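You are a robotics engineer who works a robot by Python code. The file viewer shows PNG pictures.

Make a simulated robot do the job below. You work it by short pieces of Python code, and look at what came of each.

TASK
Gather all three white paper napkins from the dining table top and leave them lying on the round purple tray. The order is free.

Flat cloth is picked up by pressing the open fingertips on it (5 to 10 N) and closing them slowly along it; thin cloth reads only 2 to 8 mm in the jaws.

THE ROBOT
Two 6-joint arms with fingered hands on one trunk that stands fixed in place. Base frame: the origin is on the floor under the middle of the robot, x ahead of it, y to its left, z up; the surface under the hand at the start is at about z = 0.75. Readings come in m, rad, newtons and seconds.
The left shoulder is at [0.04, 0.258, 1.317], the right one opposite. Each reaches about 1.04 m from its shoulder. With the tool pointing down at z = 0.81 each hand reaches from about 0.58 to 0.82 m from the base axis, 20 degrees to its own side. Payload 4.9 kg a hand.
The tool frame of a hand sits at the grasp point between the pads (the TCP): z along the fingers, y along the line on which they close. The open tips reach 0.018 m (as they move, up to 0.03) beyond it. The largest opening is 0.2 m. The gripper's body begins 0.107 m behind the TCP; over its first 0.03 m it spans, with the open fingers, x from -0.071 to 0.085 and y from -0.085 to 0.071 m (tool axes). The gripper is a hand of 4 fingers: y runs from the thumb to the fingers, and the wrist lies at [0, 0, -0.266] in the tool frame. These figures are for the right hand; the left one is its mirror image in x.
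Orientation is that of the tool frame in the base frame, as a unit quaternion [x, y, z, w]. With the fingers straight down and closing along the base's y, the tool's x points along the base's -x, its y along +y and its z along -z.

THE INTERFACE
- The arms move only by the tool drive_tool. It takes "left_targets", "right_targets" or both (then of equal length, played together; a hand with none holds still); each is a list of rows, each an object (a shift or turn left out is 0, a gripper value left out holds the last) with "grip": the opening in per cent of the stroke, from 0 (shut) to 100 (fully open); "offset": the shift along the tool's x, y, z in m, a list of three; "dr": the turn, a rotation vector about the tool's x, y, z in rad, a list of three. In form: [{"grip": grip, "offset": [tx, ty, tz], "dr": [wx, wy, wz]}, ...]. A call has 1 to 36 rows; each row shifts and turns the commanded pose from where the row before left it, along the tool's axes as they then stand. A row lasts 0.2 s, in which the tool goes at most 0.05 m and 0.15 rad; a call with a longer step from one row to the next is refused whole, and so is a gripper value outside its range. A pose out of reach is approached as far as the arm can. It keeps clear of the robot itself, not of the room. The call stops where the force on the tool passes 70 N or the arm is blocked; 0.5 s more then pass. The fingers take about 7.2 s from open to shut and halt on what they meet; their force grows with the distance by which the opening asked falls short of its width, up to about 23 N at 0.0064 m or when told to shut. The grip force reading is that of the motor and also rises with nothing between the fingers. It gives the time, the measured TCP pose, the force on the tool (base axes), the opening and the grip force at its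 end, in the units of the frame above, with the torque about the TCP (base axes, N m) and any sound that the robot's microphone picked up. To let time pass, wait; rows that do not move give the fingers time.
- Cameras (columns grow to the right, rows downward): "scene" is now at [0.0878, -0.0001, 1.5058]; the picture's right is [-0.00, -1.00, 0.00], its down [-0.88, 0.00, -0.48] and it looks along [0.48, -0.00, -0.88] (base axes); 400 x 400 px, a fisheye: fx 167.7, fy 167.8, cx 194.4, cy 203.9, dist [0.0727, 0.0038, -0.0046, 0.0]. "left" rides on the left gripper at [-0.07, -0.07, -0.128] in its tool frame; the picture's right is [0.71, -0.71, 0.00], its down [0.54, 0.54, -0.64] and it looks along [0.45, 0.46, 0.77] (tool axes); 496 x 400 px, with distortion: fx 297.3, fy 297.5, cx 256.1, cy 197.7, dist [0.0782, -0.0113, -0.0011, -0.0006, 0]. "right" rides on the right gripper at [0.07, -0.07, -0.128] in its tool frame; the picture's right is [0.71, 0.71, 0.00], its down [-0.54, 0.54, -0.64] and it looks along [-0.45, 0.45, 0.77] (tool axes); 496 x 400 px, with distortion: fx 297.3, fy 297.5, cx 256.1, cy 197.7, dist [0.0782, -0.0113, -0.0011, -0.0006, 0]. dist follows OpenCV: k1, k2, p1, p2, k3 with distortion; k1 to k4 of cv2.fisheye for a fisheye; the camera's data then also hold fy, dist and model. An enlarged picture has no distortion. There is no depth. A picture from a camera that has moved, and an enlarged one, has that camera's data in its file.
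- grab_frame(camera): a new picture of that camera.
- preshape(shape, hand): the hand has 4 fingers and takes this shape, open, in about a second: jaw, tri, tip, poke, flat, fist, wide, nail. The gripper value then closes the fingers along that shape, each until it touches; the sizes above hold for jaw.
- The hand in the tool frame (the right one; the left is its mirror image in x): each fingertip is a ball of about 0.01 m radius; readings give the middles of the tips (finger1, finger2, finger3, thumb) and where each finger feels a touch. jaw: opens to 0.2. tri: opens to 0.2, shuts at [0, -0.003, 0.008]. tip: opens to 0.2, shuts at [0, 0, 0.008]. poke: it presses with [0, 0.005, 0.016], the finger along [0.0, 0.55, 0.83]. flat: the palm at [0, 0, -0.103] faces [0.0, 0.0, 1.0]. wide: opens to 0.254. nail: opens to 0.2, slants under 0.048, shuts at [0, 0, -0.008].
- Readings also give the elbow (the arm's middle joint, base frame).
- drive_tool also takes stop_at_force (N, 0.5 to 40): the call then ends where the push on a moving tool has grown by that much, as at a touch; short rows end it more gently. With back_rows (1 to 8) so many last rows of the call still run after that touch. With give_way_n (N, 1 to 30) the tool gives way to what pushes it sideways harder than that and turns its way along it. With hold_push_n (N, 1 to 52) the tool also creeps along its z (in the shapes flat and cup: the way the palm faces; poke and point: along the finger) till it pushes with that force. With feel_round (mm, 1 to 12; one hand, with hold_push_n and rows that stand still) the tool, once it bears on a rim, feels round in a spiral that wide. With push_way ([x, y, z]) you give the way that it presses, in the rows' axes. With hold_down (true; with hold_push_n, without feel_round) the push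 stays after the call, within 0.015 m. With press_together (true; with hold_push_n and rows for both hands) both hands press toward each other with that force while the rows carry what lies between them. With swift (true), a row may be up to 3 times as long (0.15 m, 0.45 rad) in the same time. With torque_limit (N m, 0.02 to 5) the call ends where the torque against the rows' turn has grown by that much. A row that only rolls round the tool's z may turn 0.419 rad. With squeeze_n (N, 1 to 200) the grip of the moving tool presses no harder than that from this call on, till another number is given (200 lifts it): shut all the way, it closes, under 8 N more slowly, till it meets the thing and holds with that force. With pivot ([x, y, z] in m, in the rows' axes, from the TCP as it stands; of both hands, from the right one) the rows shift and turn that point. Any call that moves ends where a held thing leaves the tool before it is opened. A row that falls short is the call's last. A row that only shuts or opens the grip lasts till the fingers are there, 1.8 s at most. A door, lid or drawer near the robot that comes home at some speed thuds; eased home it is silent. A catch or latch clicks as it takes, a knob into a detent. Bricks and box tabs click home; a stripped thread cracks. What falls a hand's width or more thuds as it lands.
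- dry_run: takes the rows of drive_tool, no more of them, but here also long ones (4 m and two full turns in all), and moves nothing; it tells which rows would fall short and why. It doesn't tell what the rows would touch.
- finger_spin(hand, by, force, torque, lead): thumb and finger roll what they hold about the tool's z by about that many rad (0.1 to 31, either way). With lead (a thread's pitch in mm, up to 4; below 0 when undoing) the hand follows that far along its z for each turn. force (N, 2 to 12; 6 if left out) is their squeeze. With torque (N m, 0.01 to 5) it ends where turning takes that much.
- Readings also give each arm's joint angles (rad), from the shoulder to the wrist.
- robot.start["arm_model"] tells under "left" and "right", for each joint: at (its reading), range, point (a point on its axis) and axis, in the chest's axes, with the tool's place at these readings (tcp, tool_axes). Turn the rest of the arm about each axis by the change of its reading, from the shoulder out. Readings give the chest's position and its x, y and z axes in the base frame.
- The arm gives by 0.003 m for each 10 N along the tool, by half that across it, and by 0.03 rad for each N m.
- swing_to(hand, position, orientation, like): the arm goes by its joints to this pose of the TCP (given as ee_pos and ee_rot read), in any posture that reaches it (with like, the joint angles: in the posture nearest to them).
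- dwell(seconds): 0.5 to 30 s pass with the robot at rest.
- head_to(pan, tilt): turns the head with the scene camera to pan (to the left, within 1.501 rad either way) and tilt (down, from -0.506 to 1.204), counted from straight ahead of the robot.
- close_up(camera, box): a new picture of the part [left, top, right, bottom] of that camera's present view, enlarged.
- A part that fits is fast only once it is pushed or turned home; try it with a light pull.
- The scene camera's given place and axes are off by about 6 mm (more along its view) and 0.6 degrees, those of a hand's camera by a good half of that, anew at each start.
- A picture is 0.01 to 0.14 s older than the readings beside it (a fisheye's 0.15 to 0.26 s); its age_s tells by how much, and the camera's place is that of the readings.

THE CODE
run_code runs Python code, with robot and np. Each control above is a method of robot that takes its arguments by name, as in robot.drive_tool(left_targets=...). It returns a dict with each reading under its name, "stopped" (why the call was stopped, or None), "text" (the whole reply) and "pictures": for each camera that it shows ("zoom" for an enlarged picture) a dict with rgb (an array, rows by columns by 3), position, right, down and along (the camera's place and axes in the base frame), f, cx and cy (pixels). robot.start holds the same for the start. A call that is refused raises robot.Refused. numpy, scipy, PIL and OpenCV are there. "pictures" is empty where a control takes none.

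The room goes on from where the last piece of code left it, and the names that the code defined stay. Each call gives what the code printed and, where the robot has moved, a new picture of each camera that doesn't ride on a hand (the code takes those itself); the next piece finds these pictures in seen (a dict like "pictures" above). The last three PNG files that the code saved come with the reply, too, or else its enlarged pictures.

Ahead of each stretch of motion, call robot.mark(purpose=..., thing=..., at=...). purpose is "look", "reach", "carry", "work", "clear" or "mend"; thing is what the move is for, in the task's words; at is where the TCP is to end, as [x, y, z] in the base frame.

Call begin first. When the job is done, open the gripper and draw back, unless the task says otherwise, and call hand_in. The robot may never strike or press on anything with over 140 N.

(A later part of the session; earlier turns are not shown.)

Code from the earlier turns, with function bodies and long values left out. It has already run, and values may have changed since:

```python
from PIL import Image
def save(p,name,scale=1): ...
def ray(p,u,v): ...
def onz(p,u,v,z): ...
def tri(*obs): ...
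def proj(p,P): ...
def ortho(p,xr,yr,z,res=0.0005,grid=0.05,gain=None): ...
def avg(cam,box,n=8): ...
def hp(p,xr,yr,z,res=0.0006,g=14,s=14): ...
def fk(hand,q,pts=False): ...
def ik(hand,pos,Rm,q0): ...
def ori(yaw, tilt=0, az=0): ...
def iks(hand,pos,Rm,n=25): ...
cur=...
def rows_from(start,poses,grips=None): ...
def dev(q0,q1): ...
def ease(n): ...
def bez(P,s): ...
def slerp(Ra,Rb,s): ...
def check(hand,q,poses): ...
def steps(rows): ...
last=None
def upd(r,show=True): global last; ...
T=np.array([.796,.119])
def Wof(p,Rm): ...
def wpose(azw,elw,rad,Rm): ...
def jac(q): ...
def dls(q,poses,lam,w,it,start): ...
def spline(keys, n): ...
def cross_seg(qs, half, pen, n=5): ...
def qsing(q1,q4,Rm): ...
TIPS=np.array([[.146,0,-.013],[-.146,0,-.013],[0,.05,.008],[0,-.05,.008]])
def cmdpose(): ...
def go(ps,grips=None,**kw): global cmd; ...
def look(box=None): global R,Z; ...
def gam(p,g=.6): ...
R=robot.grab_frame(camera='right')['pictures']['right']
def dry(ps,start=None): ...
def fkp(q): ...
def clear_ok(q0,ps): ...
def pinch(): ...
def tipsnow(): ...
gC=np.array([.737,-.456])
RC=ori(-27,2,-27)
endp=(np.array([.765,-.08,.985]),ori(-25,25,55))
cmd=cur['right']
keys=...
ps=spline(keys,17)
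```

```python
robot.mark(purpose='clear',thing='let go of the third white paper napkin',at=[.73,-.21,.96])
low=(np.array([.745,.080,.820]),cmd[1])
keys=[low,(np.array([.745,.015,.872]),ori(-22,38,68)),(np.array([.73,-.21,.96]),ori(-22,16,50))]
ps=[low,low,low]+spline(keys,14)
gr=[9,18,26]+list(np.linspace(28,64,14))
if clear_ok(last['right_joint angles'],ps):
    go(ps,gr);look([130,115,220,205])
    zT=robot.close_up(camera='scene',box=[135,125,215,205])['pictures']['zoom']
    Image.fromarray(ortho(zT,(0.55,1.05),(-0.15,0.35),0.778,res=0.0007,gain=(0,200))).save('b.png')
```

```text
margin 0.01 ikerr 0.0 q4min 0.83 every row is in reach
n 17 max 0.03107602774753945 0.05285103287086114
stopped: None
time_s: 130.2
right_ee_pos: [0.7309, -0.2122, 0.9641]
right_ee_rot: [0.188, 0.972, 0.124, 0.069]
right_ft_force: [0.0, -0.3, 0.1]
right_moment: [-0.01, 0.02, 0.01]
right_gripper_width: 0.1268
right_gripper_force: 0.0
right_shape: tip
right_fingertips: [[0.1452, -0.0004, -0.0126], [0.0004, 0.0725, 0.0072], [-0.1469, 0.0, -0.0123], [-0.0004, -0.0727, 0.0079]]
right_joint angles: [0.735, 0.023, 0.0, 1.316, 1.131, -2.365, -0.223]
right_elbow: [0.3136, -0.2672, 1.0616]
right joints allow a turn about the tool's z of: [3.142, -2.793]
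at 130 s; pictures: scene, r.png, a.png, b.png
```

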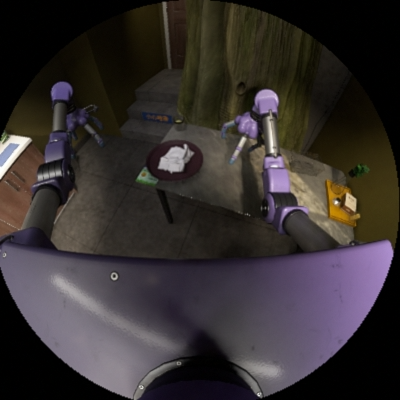

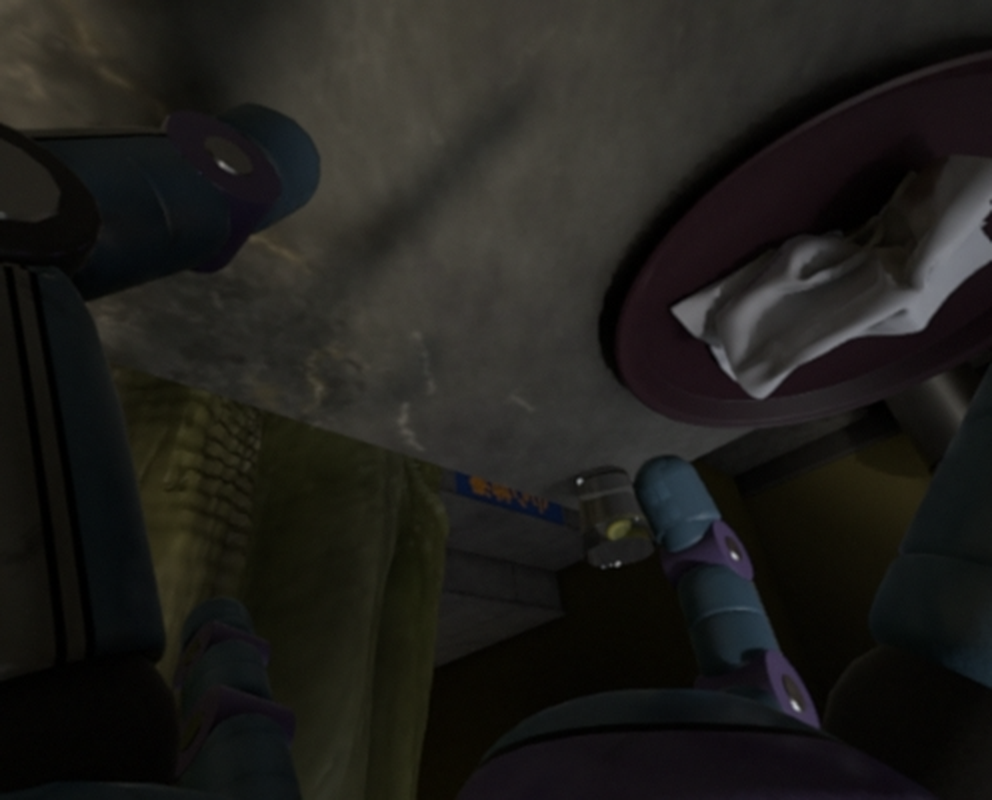

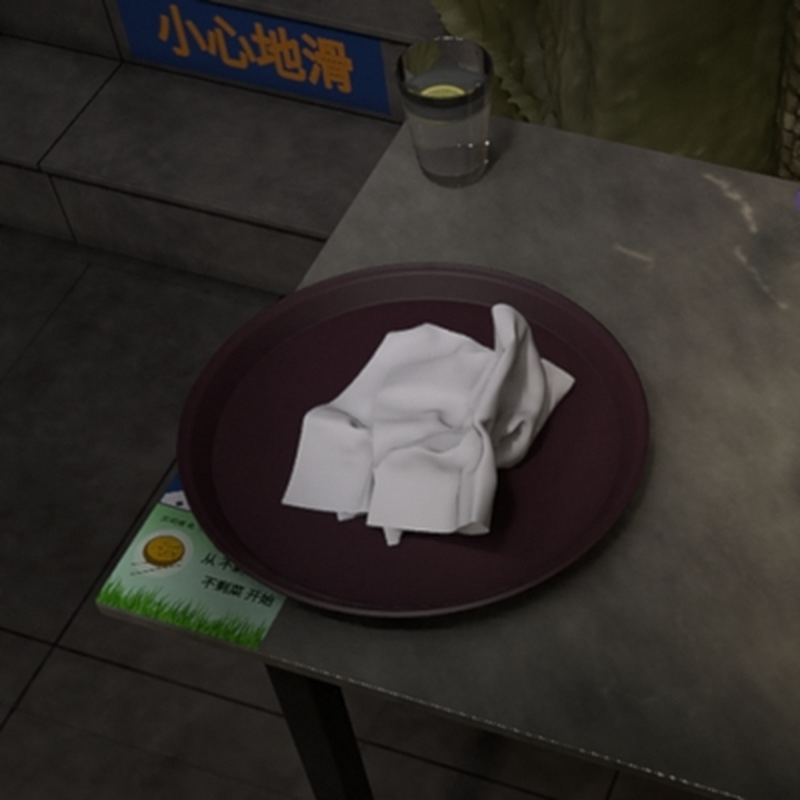

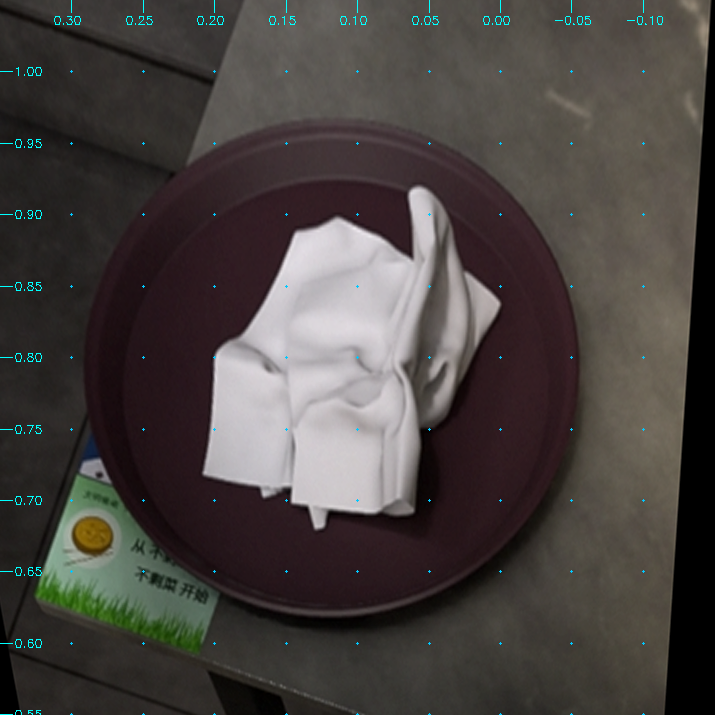

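```python
for nm,a,b in(('peak',(760,398),(503,305)),('cornerB',(671,308),(576,380)),('mid',(905,285),(478,422)),('near',(950,157),(489,530))):
    X,e=tri((R,a[0]/2,a[1]/2),(Z,b[0]/2,b[1]/2));print(nm,X,e[0],np.linalg.norm(X[:2]-T))
upd(robot.dwell(seconds=2),False)
zs=avg('scene',[150,135,200,185],3);save(gam(zs,.8),'a.png',2)
zr=avg('right',[320,50,496,220],3);save(gam(zr,.6),'r.png',2)
save(robot.close_up(camera='scene',box=[280,130,380,230])['pictures']['zoom'],'c.png',2)
```

```text
peak [0.849  0.051  0.8402] 0.001419894527349606 0.08621204955507171
cornerB [ 0.8491 -0.0012  0.7676] 0.0008338198883621736 0.1314205912547065
mid [0.7433 0.0659 0.8316] 0.0003796753917607773 0.07476943347535248
near [0.6879 0.06   0.7874] 0.0020627861093001584 0.12317999295940847
at 132 s; pictures: scene, a.png, r.png, c.png
```

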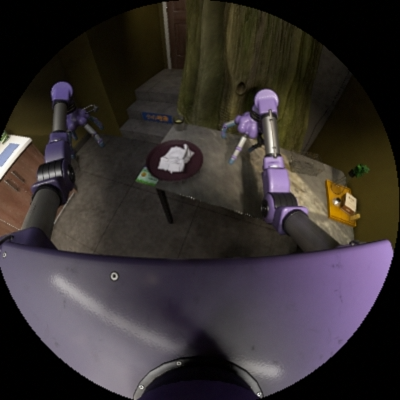

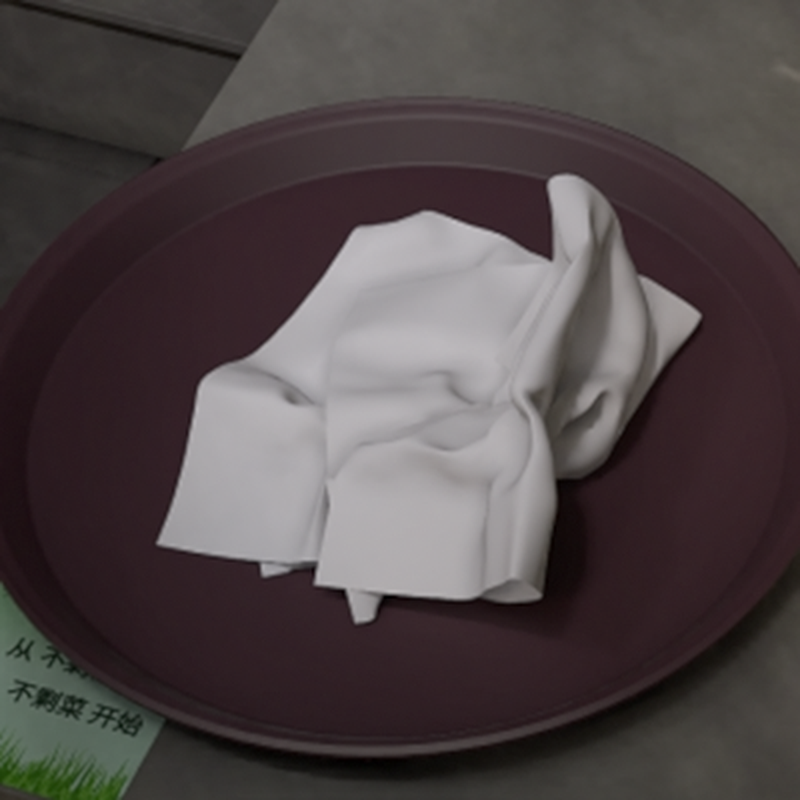

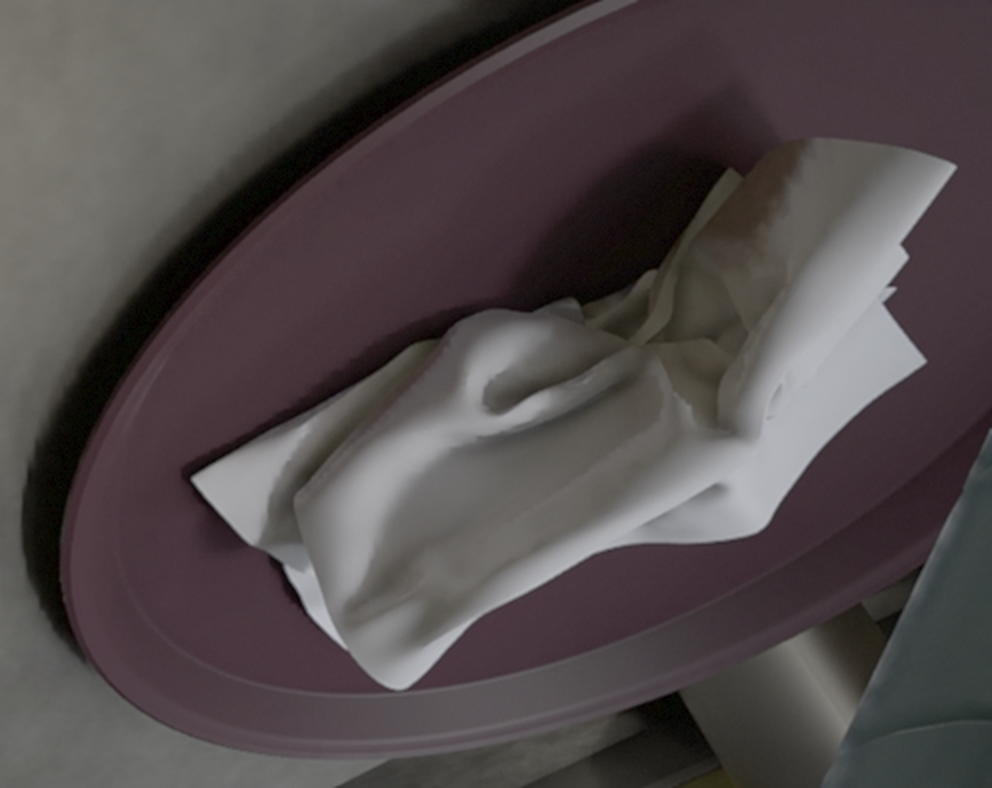

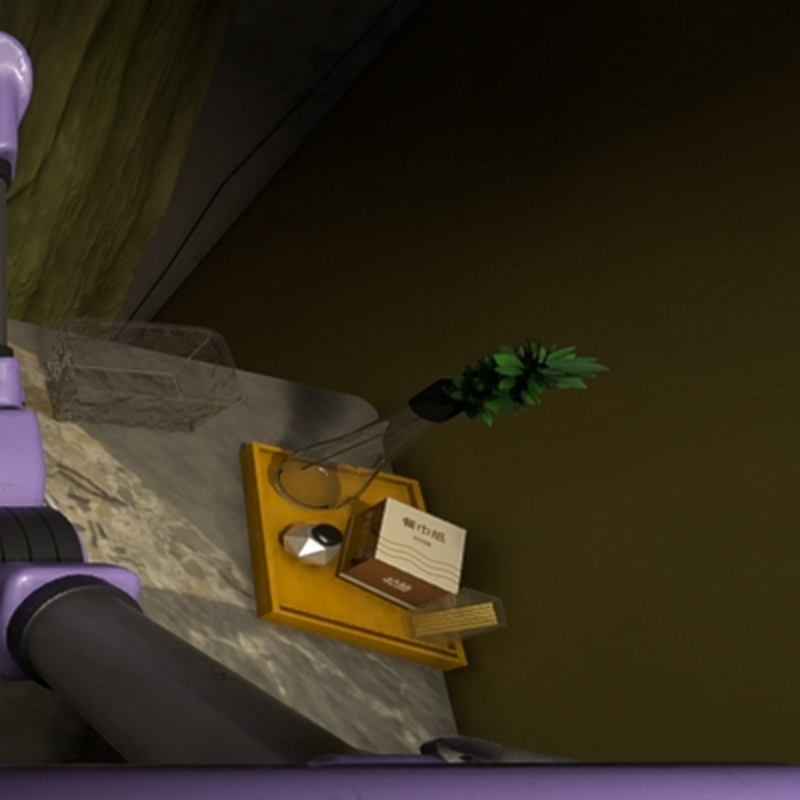

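```python
for nm,a,b in(('C near-left',(957,166),(315,586)),('C ridge near',(806,138),(541,600)),('A corner',(927,362),(158,545)),('A dimple',(715,490),(288,393)),('C wall dimple',(500,390),(598,408)),('C kink',(752,440),(528,400)),('C peak',(400,688),(562,176)),('C wall foot',(490,311),(580,478)),('C far wall',(297,495),(640,280)),('A left',(765,530),(200,382))):
    X,e=tri((zr,a[0]/2,a[1]/2),(zs,b[0]/2,b[1]/2));print(nm,X,round(e[0],4))
```

```text
C near-left [0.6915 0.1427 0.7713] 0.0092
C ridge near [0.6872 0.0604 0.785 ] 0.0023
A corner [0.7354 0.2131 0.7608] 0.0025
A dimple [0.7897 0.1624 0.7841] 0.0003
C wall dimple [0.772  0.0397 0.7946] 0.0008
C kink [0.7356 0.0632 0.8397] 0.0029
C peak [0.849  0.0531 0.8396] 0.0011
C wall foot [0.7667 0.0482 0.7628] 0.0017
C far wall [0.8367 0.0229 0.7891] 0.006
A left [0.797  0.1979 0.7845] 0.0016
at 132 s; pictures: none, as the robot has not moved
```

```python
cmd=cur['right']
keys=[cmd,(np.array([.775,-.04,.875]),ori(-22,32,62)),(np.array([.786,.04,.838]),ori(-22,38,65)),(np.array([.787,.088,.818]),ori(-22,41,65)),(np.array([.787,.108,.799]),ori(-22,42,65))]
ps=spline(keys,24);gr=list(np.linspace(60,6,16))+[6]*8
robot.mark(purpose='work',thing='lay the standing fold of the third white paper napkin down',at=keys[-1][0].tolist())
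print((ps[-1][0]+TIPS@ps[-1][1].T)[:2])
if clear_ok(last['right_joint angles'],ps):
    go(ps,gr);look([130,115,220,205])
```

```text
[[0.6488 0.1566 0.8035]
 [0.9179 0.0436 0.8138]]
margin 0.061 ikerr 0.0 q4min 0.29 every row is in reach
n 24 max 0.020141820599025712 0.02774354327788939
stopped: None
time_s: 137.5
right_ee_pos: [0.7862, 0.1085, 0.7956]
right_ee_rot: [0.175, 0.918, 0.346, 0.086]
right_ft_force: [-0.2, 0.0, -0.7]
right_moment: [0.03, 0.01, -0.03]
right_gripper_width: 0.0115
right_gripper_force: 0.1
right_shape: tip
right_fingertips: [[0.1452, -0.0004, -0.0126], [0.0002, 0.0151, 0.0076], [-0.1469, 0.0, -0.0123], [0.0002, -0.0159, 0.0077]]
right_joint angles: [1.021, -0.271, 0.0, 0.188, 0.853, -0.99, -1.044]
right_elbow: [0.3639, -0.16, 1.1577]
right joints allow a turn about the tool's z of: [4.014, -1.92]
at 138 s; pictures: scene, r.png, a.png
```

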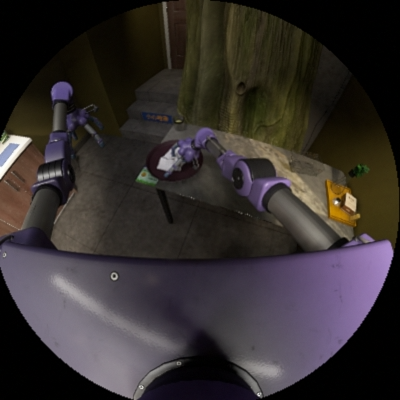

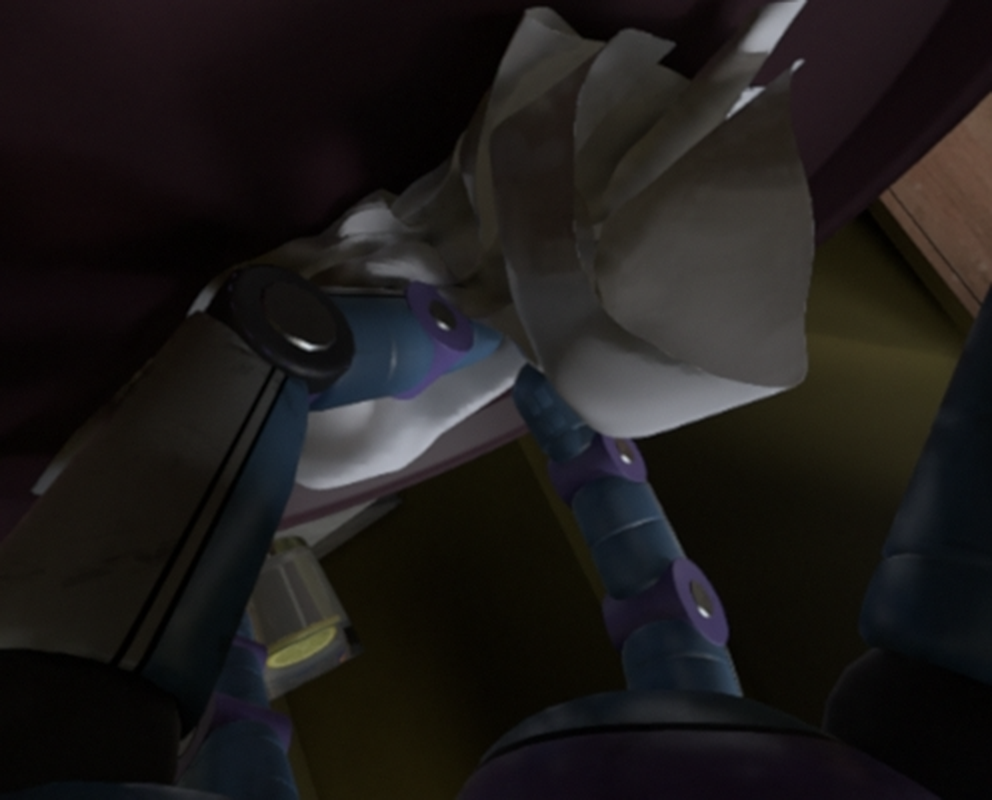

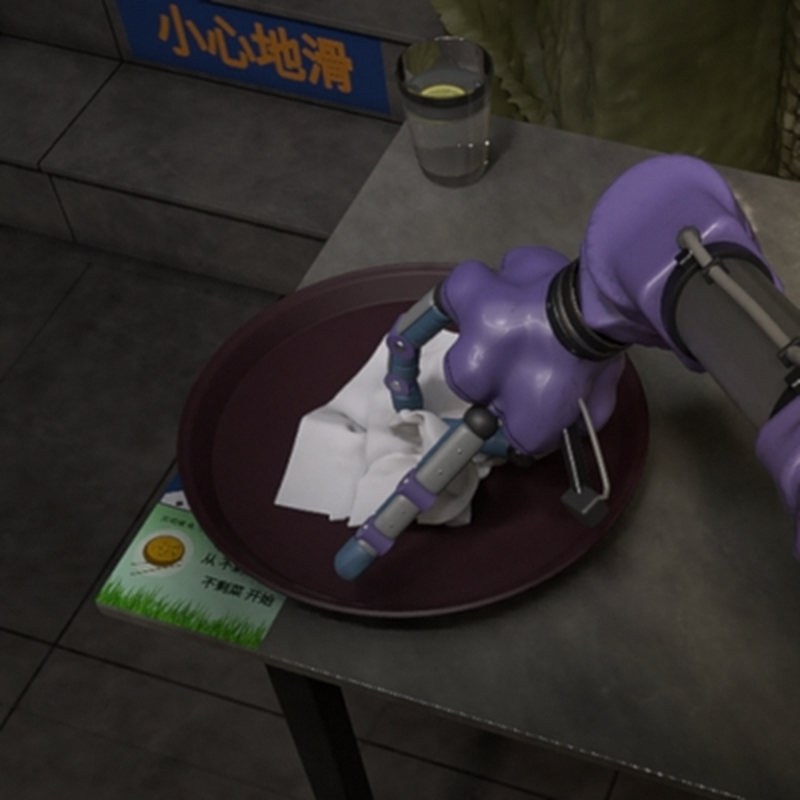

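```python
robot.mark(purpose='clear',thing='hand clear of the white paper napkins',at=[.735,-.19,.95])
keys=[cmd,(np.array([.788,.082,.86]),ori(-22,41,65)),(np.array([.775,.0,.915]),ori(-22,34,63)),(np.array([.735,-.19,.95]),ori(-15,20,55))]
ps=spline(keys,15);gr=[6]*4+list(np.linspace(10,55,11))
if clear_ok(last['right_joint angles'],ps):
    go(ps,gr)
    zs=avg('scene',[150,135,200,185],3);save(gam(zs,.8),'a.png',2)
    R=robot.grab_frame(camera='right')['pictures']['right'];c=proj(R,[.79,.11,.79])[0]
    zr=avg('right',[int(c[0]-95),int(c[1]-80),min(496,int(c[0]+95)),int(c[1]+80)],3);save(gam(zr,.6),'r.png',2)
```

```text
margin 0.047 ikerr 0.0 q4min 0.43 every row is in reach
n 15 max 0.03156469779595427 0.04536829108551963
stopped: None
time_s: 141.0
right_ee_pos: [0.7329, -0.1896, 0.9474]
right_ee_rot: [0.128, 0.976, 0.156, 0.08]
right_ft_force: [0.4, -0.7, 0.9]
right_moment: [-0.03, -0.03, -0.03]
right_gripper_width: 0.1095
right_gripper_force: 0.1
right_shape: tip
right_fingertips: [[0.1452, -0.0004, -0.0126], [-0.0003, 0.0641, 0.0073], [-0.1469, 0.0, -0.0123], [0.0004, -0.0633, 0.0085]]
right_joint angles: [0.71, 0.014, 0.0, 1.306, 1.124, -2.262, -0.401]
right_elbow: [0.307, -0.2643, 1.0564]
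right joints allow a turn about the tool's z of: [3.316, -2.618]
at 141 s; pictures: scene, a.png, r.png
```

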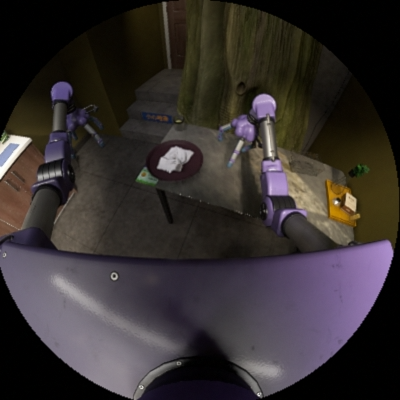

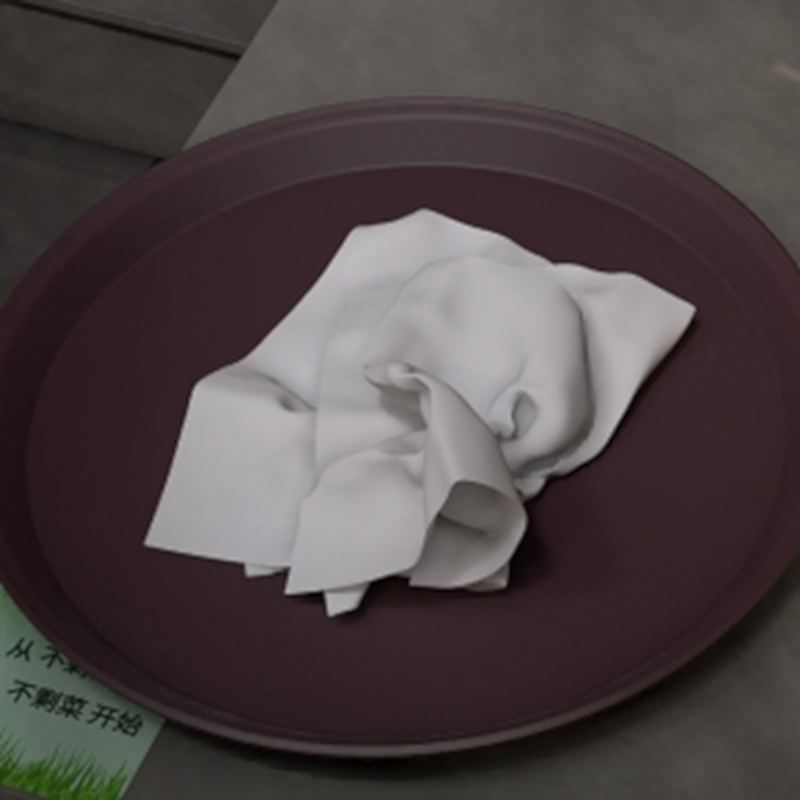

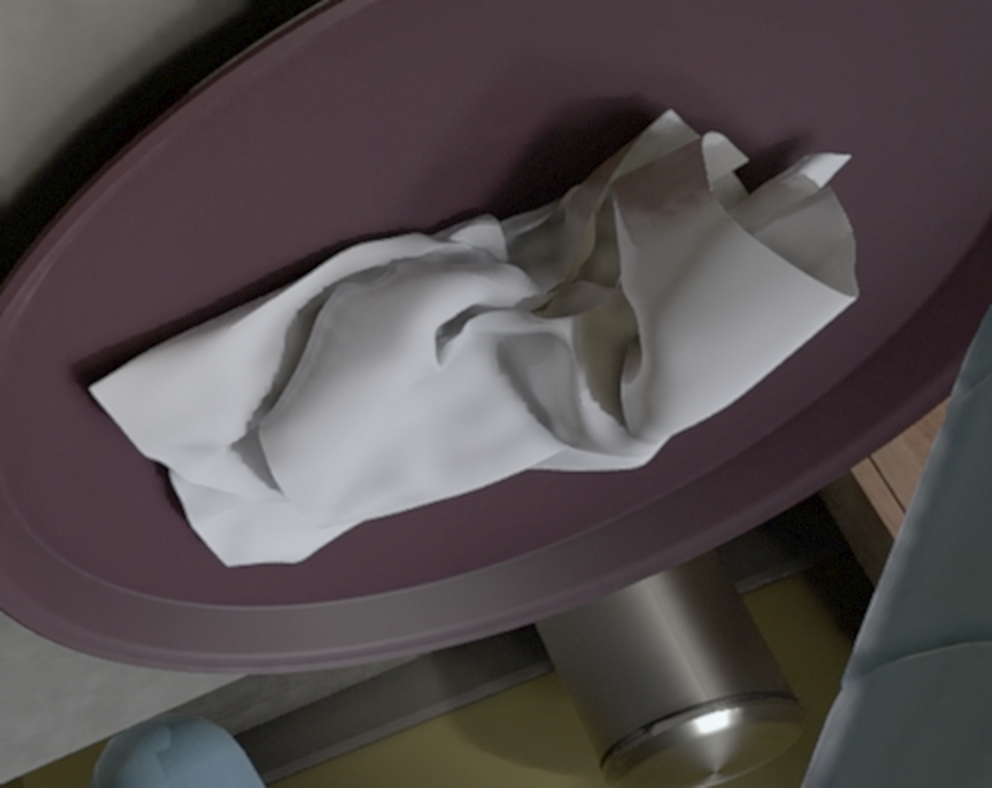

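```python
for nm,a,b in(('curl near',(857,296),(462,481)),('curl far',(645,440),(420,373)),('dimple',(445,335),(520,405)),('far',(262,430),(582,312)),('B corner',(90,388),(696,308)),('near corner',(670,110),(507,588))):
    X,e=tri((zr,a[0]/2,a[1]/2),(zs,b[0]/2,b[1]/2));print(nm,X,round(e[0],4),round(np.linalg.norm(X[:2]-T),3))
upd(robot.dwell(seconds=1.5),False)
z8=avg('scene',[150,135,200,185],3);d=np.abs(z8['rgb']-zs['rgb']).mean(2);print('changed px',(d>20).sum())
zT=robot.close_up(camera='scene',box=[135,125,215,205])['pictures']['zoom']
Image.fromarray(ortho(zT,(0.55,1.05),(-0.15,0.35),0.778,res=0.0007,gain=(0,200))).save('b.png')
```

```text
curl near [0.699  0.0858 0.8367] 0.0024 0.103
curl far [0.7604 0.1048 0.8273] 0.0023 0.038
dimple [0.7817 0.0707 0.7861] 0.0006 0.05
far [0.8308 0.0474 0.7882] 0.0015 0.08
B corner [0.8495 0.0018 0.7719] 0.0013 0.129
near corner [0.7067 0.075  0.7696] 0.003 0.1
changed px 2
at 143 s; pictures: scene, b.png
```

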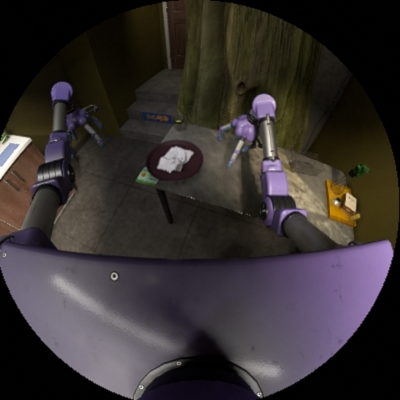

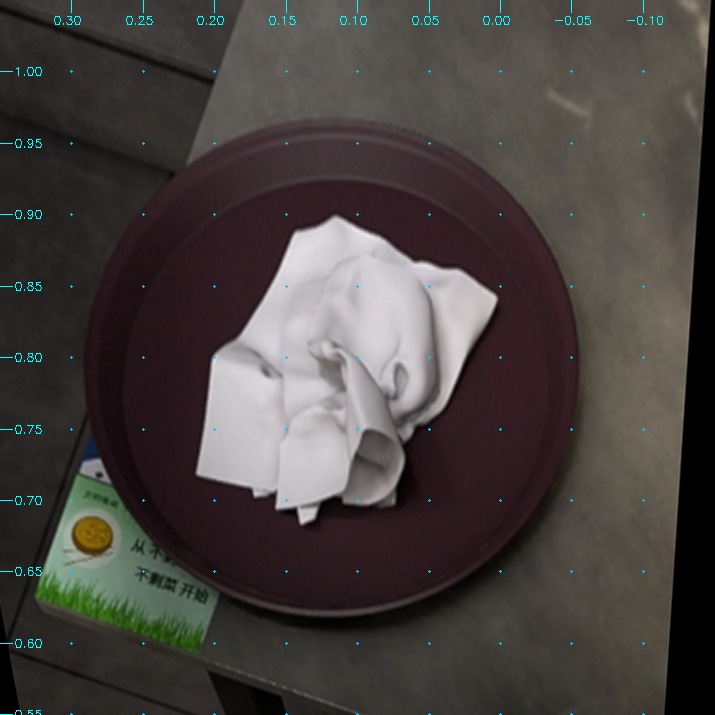

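Request:
hand_in()

```text
Handed in.
```

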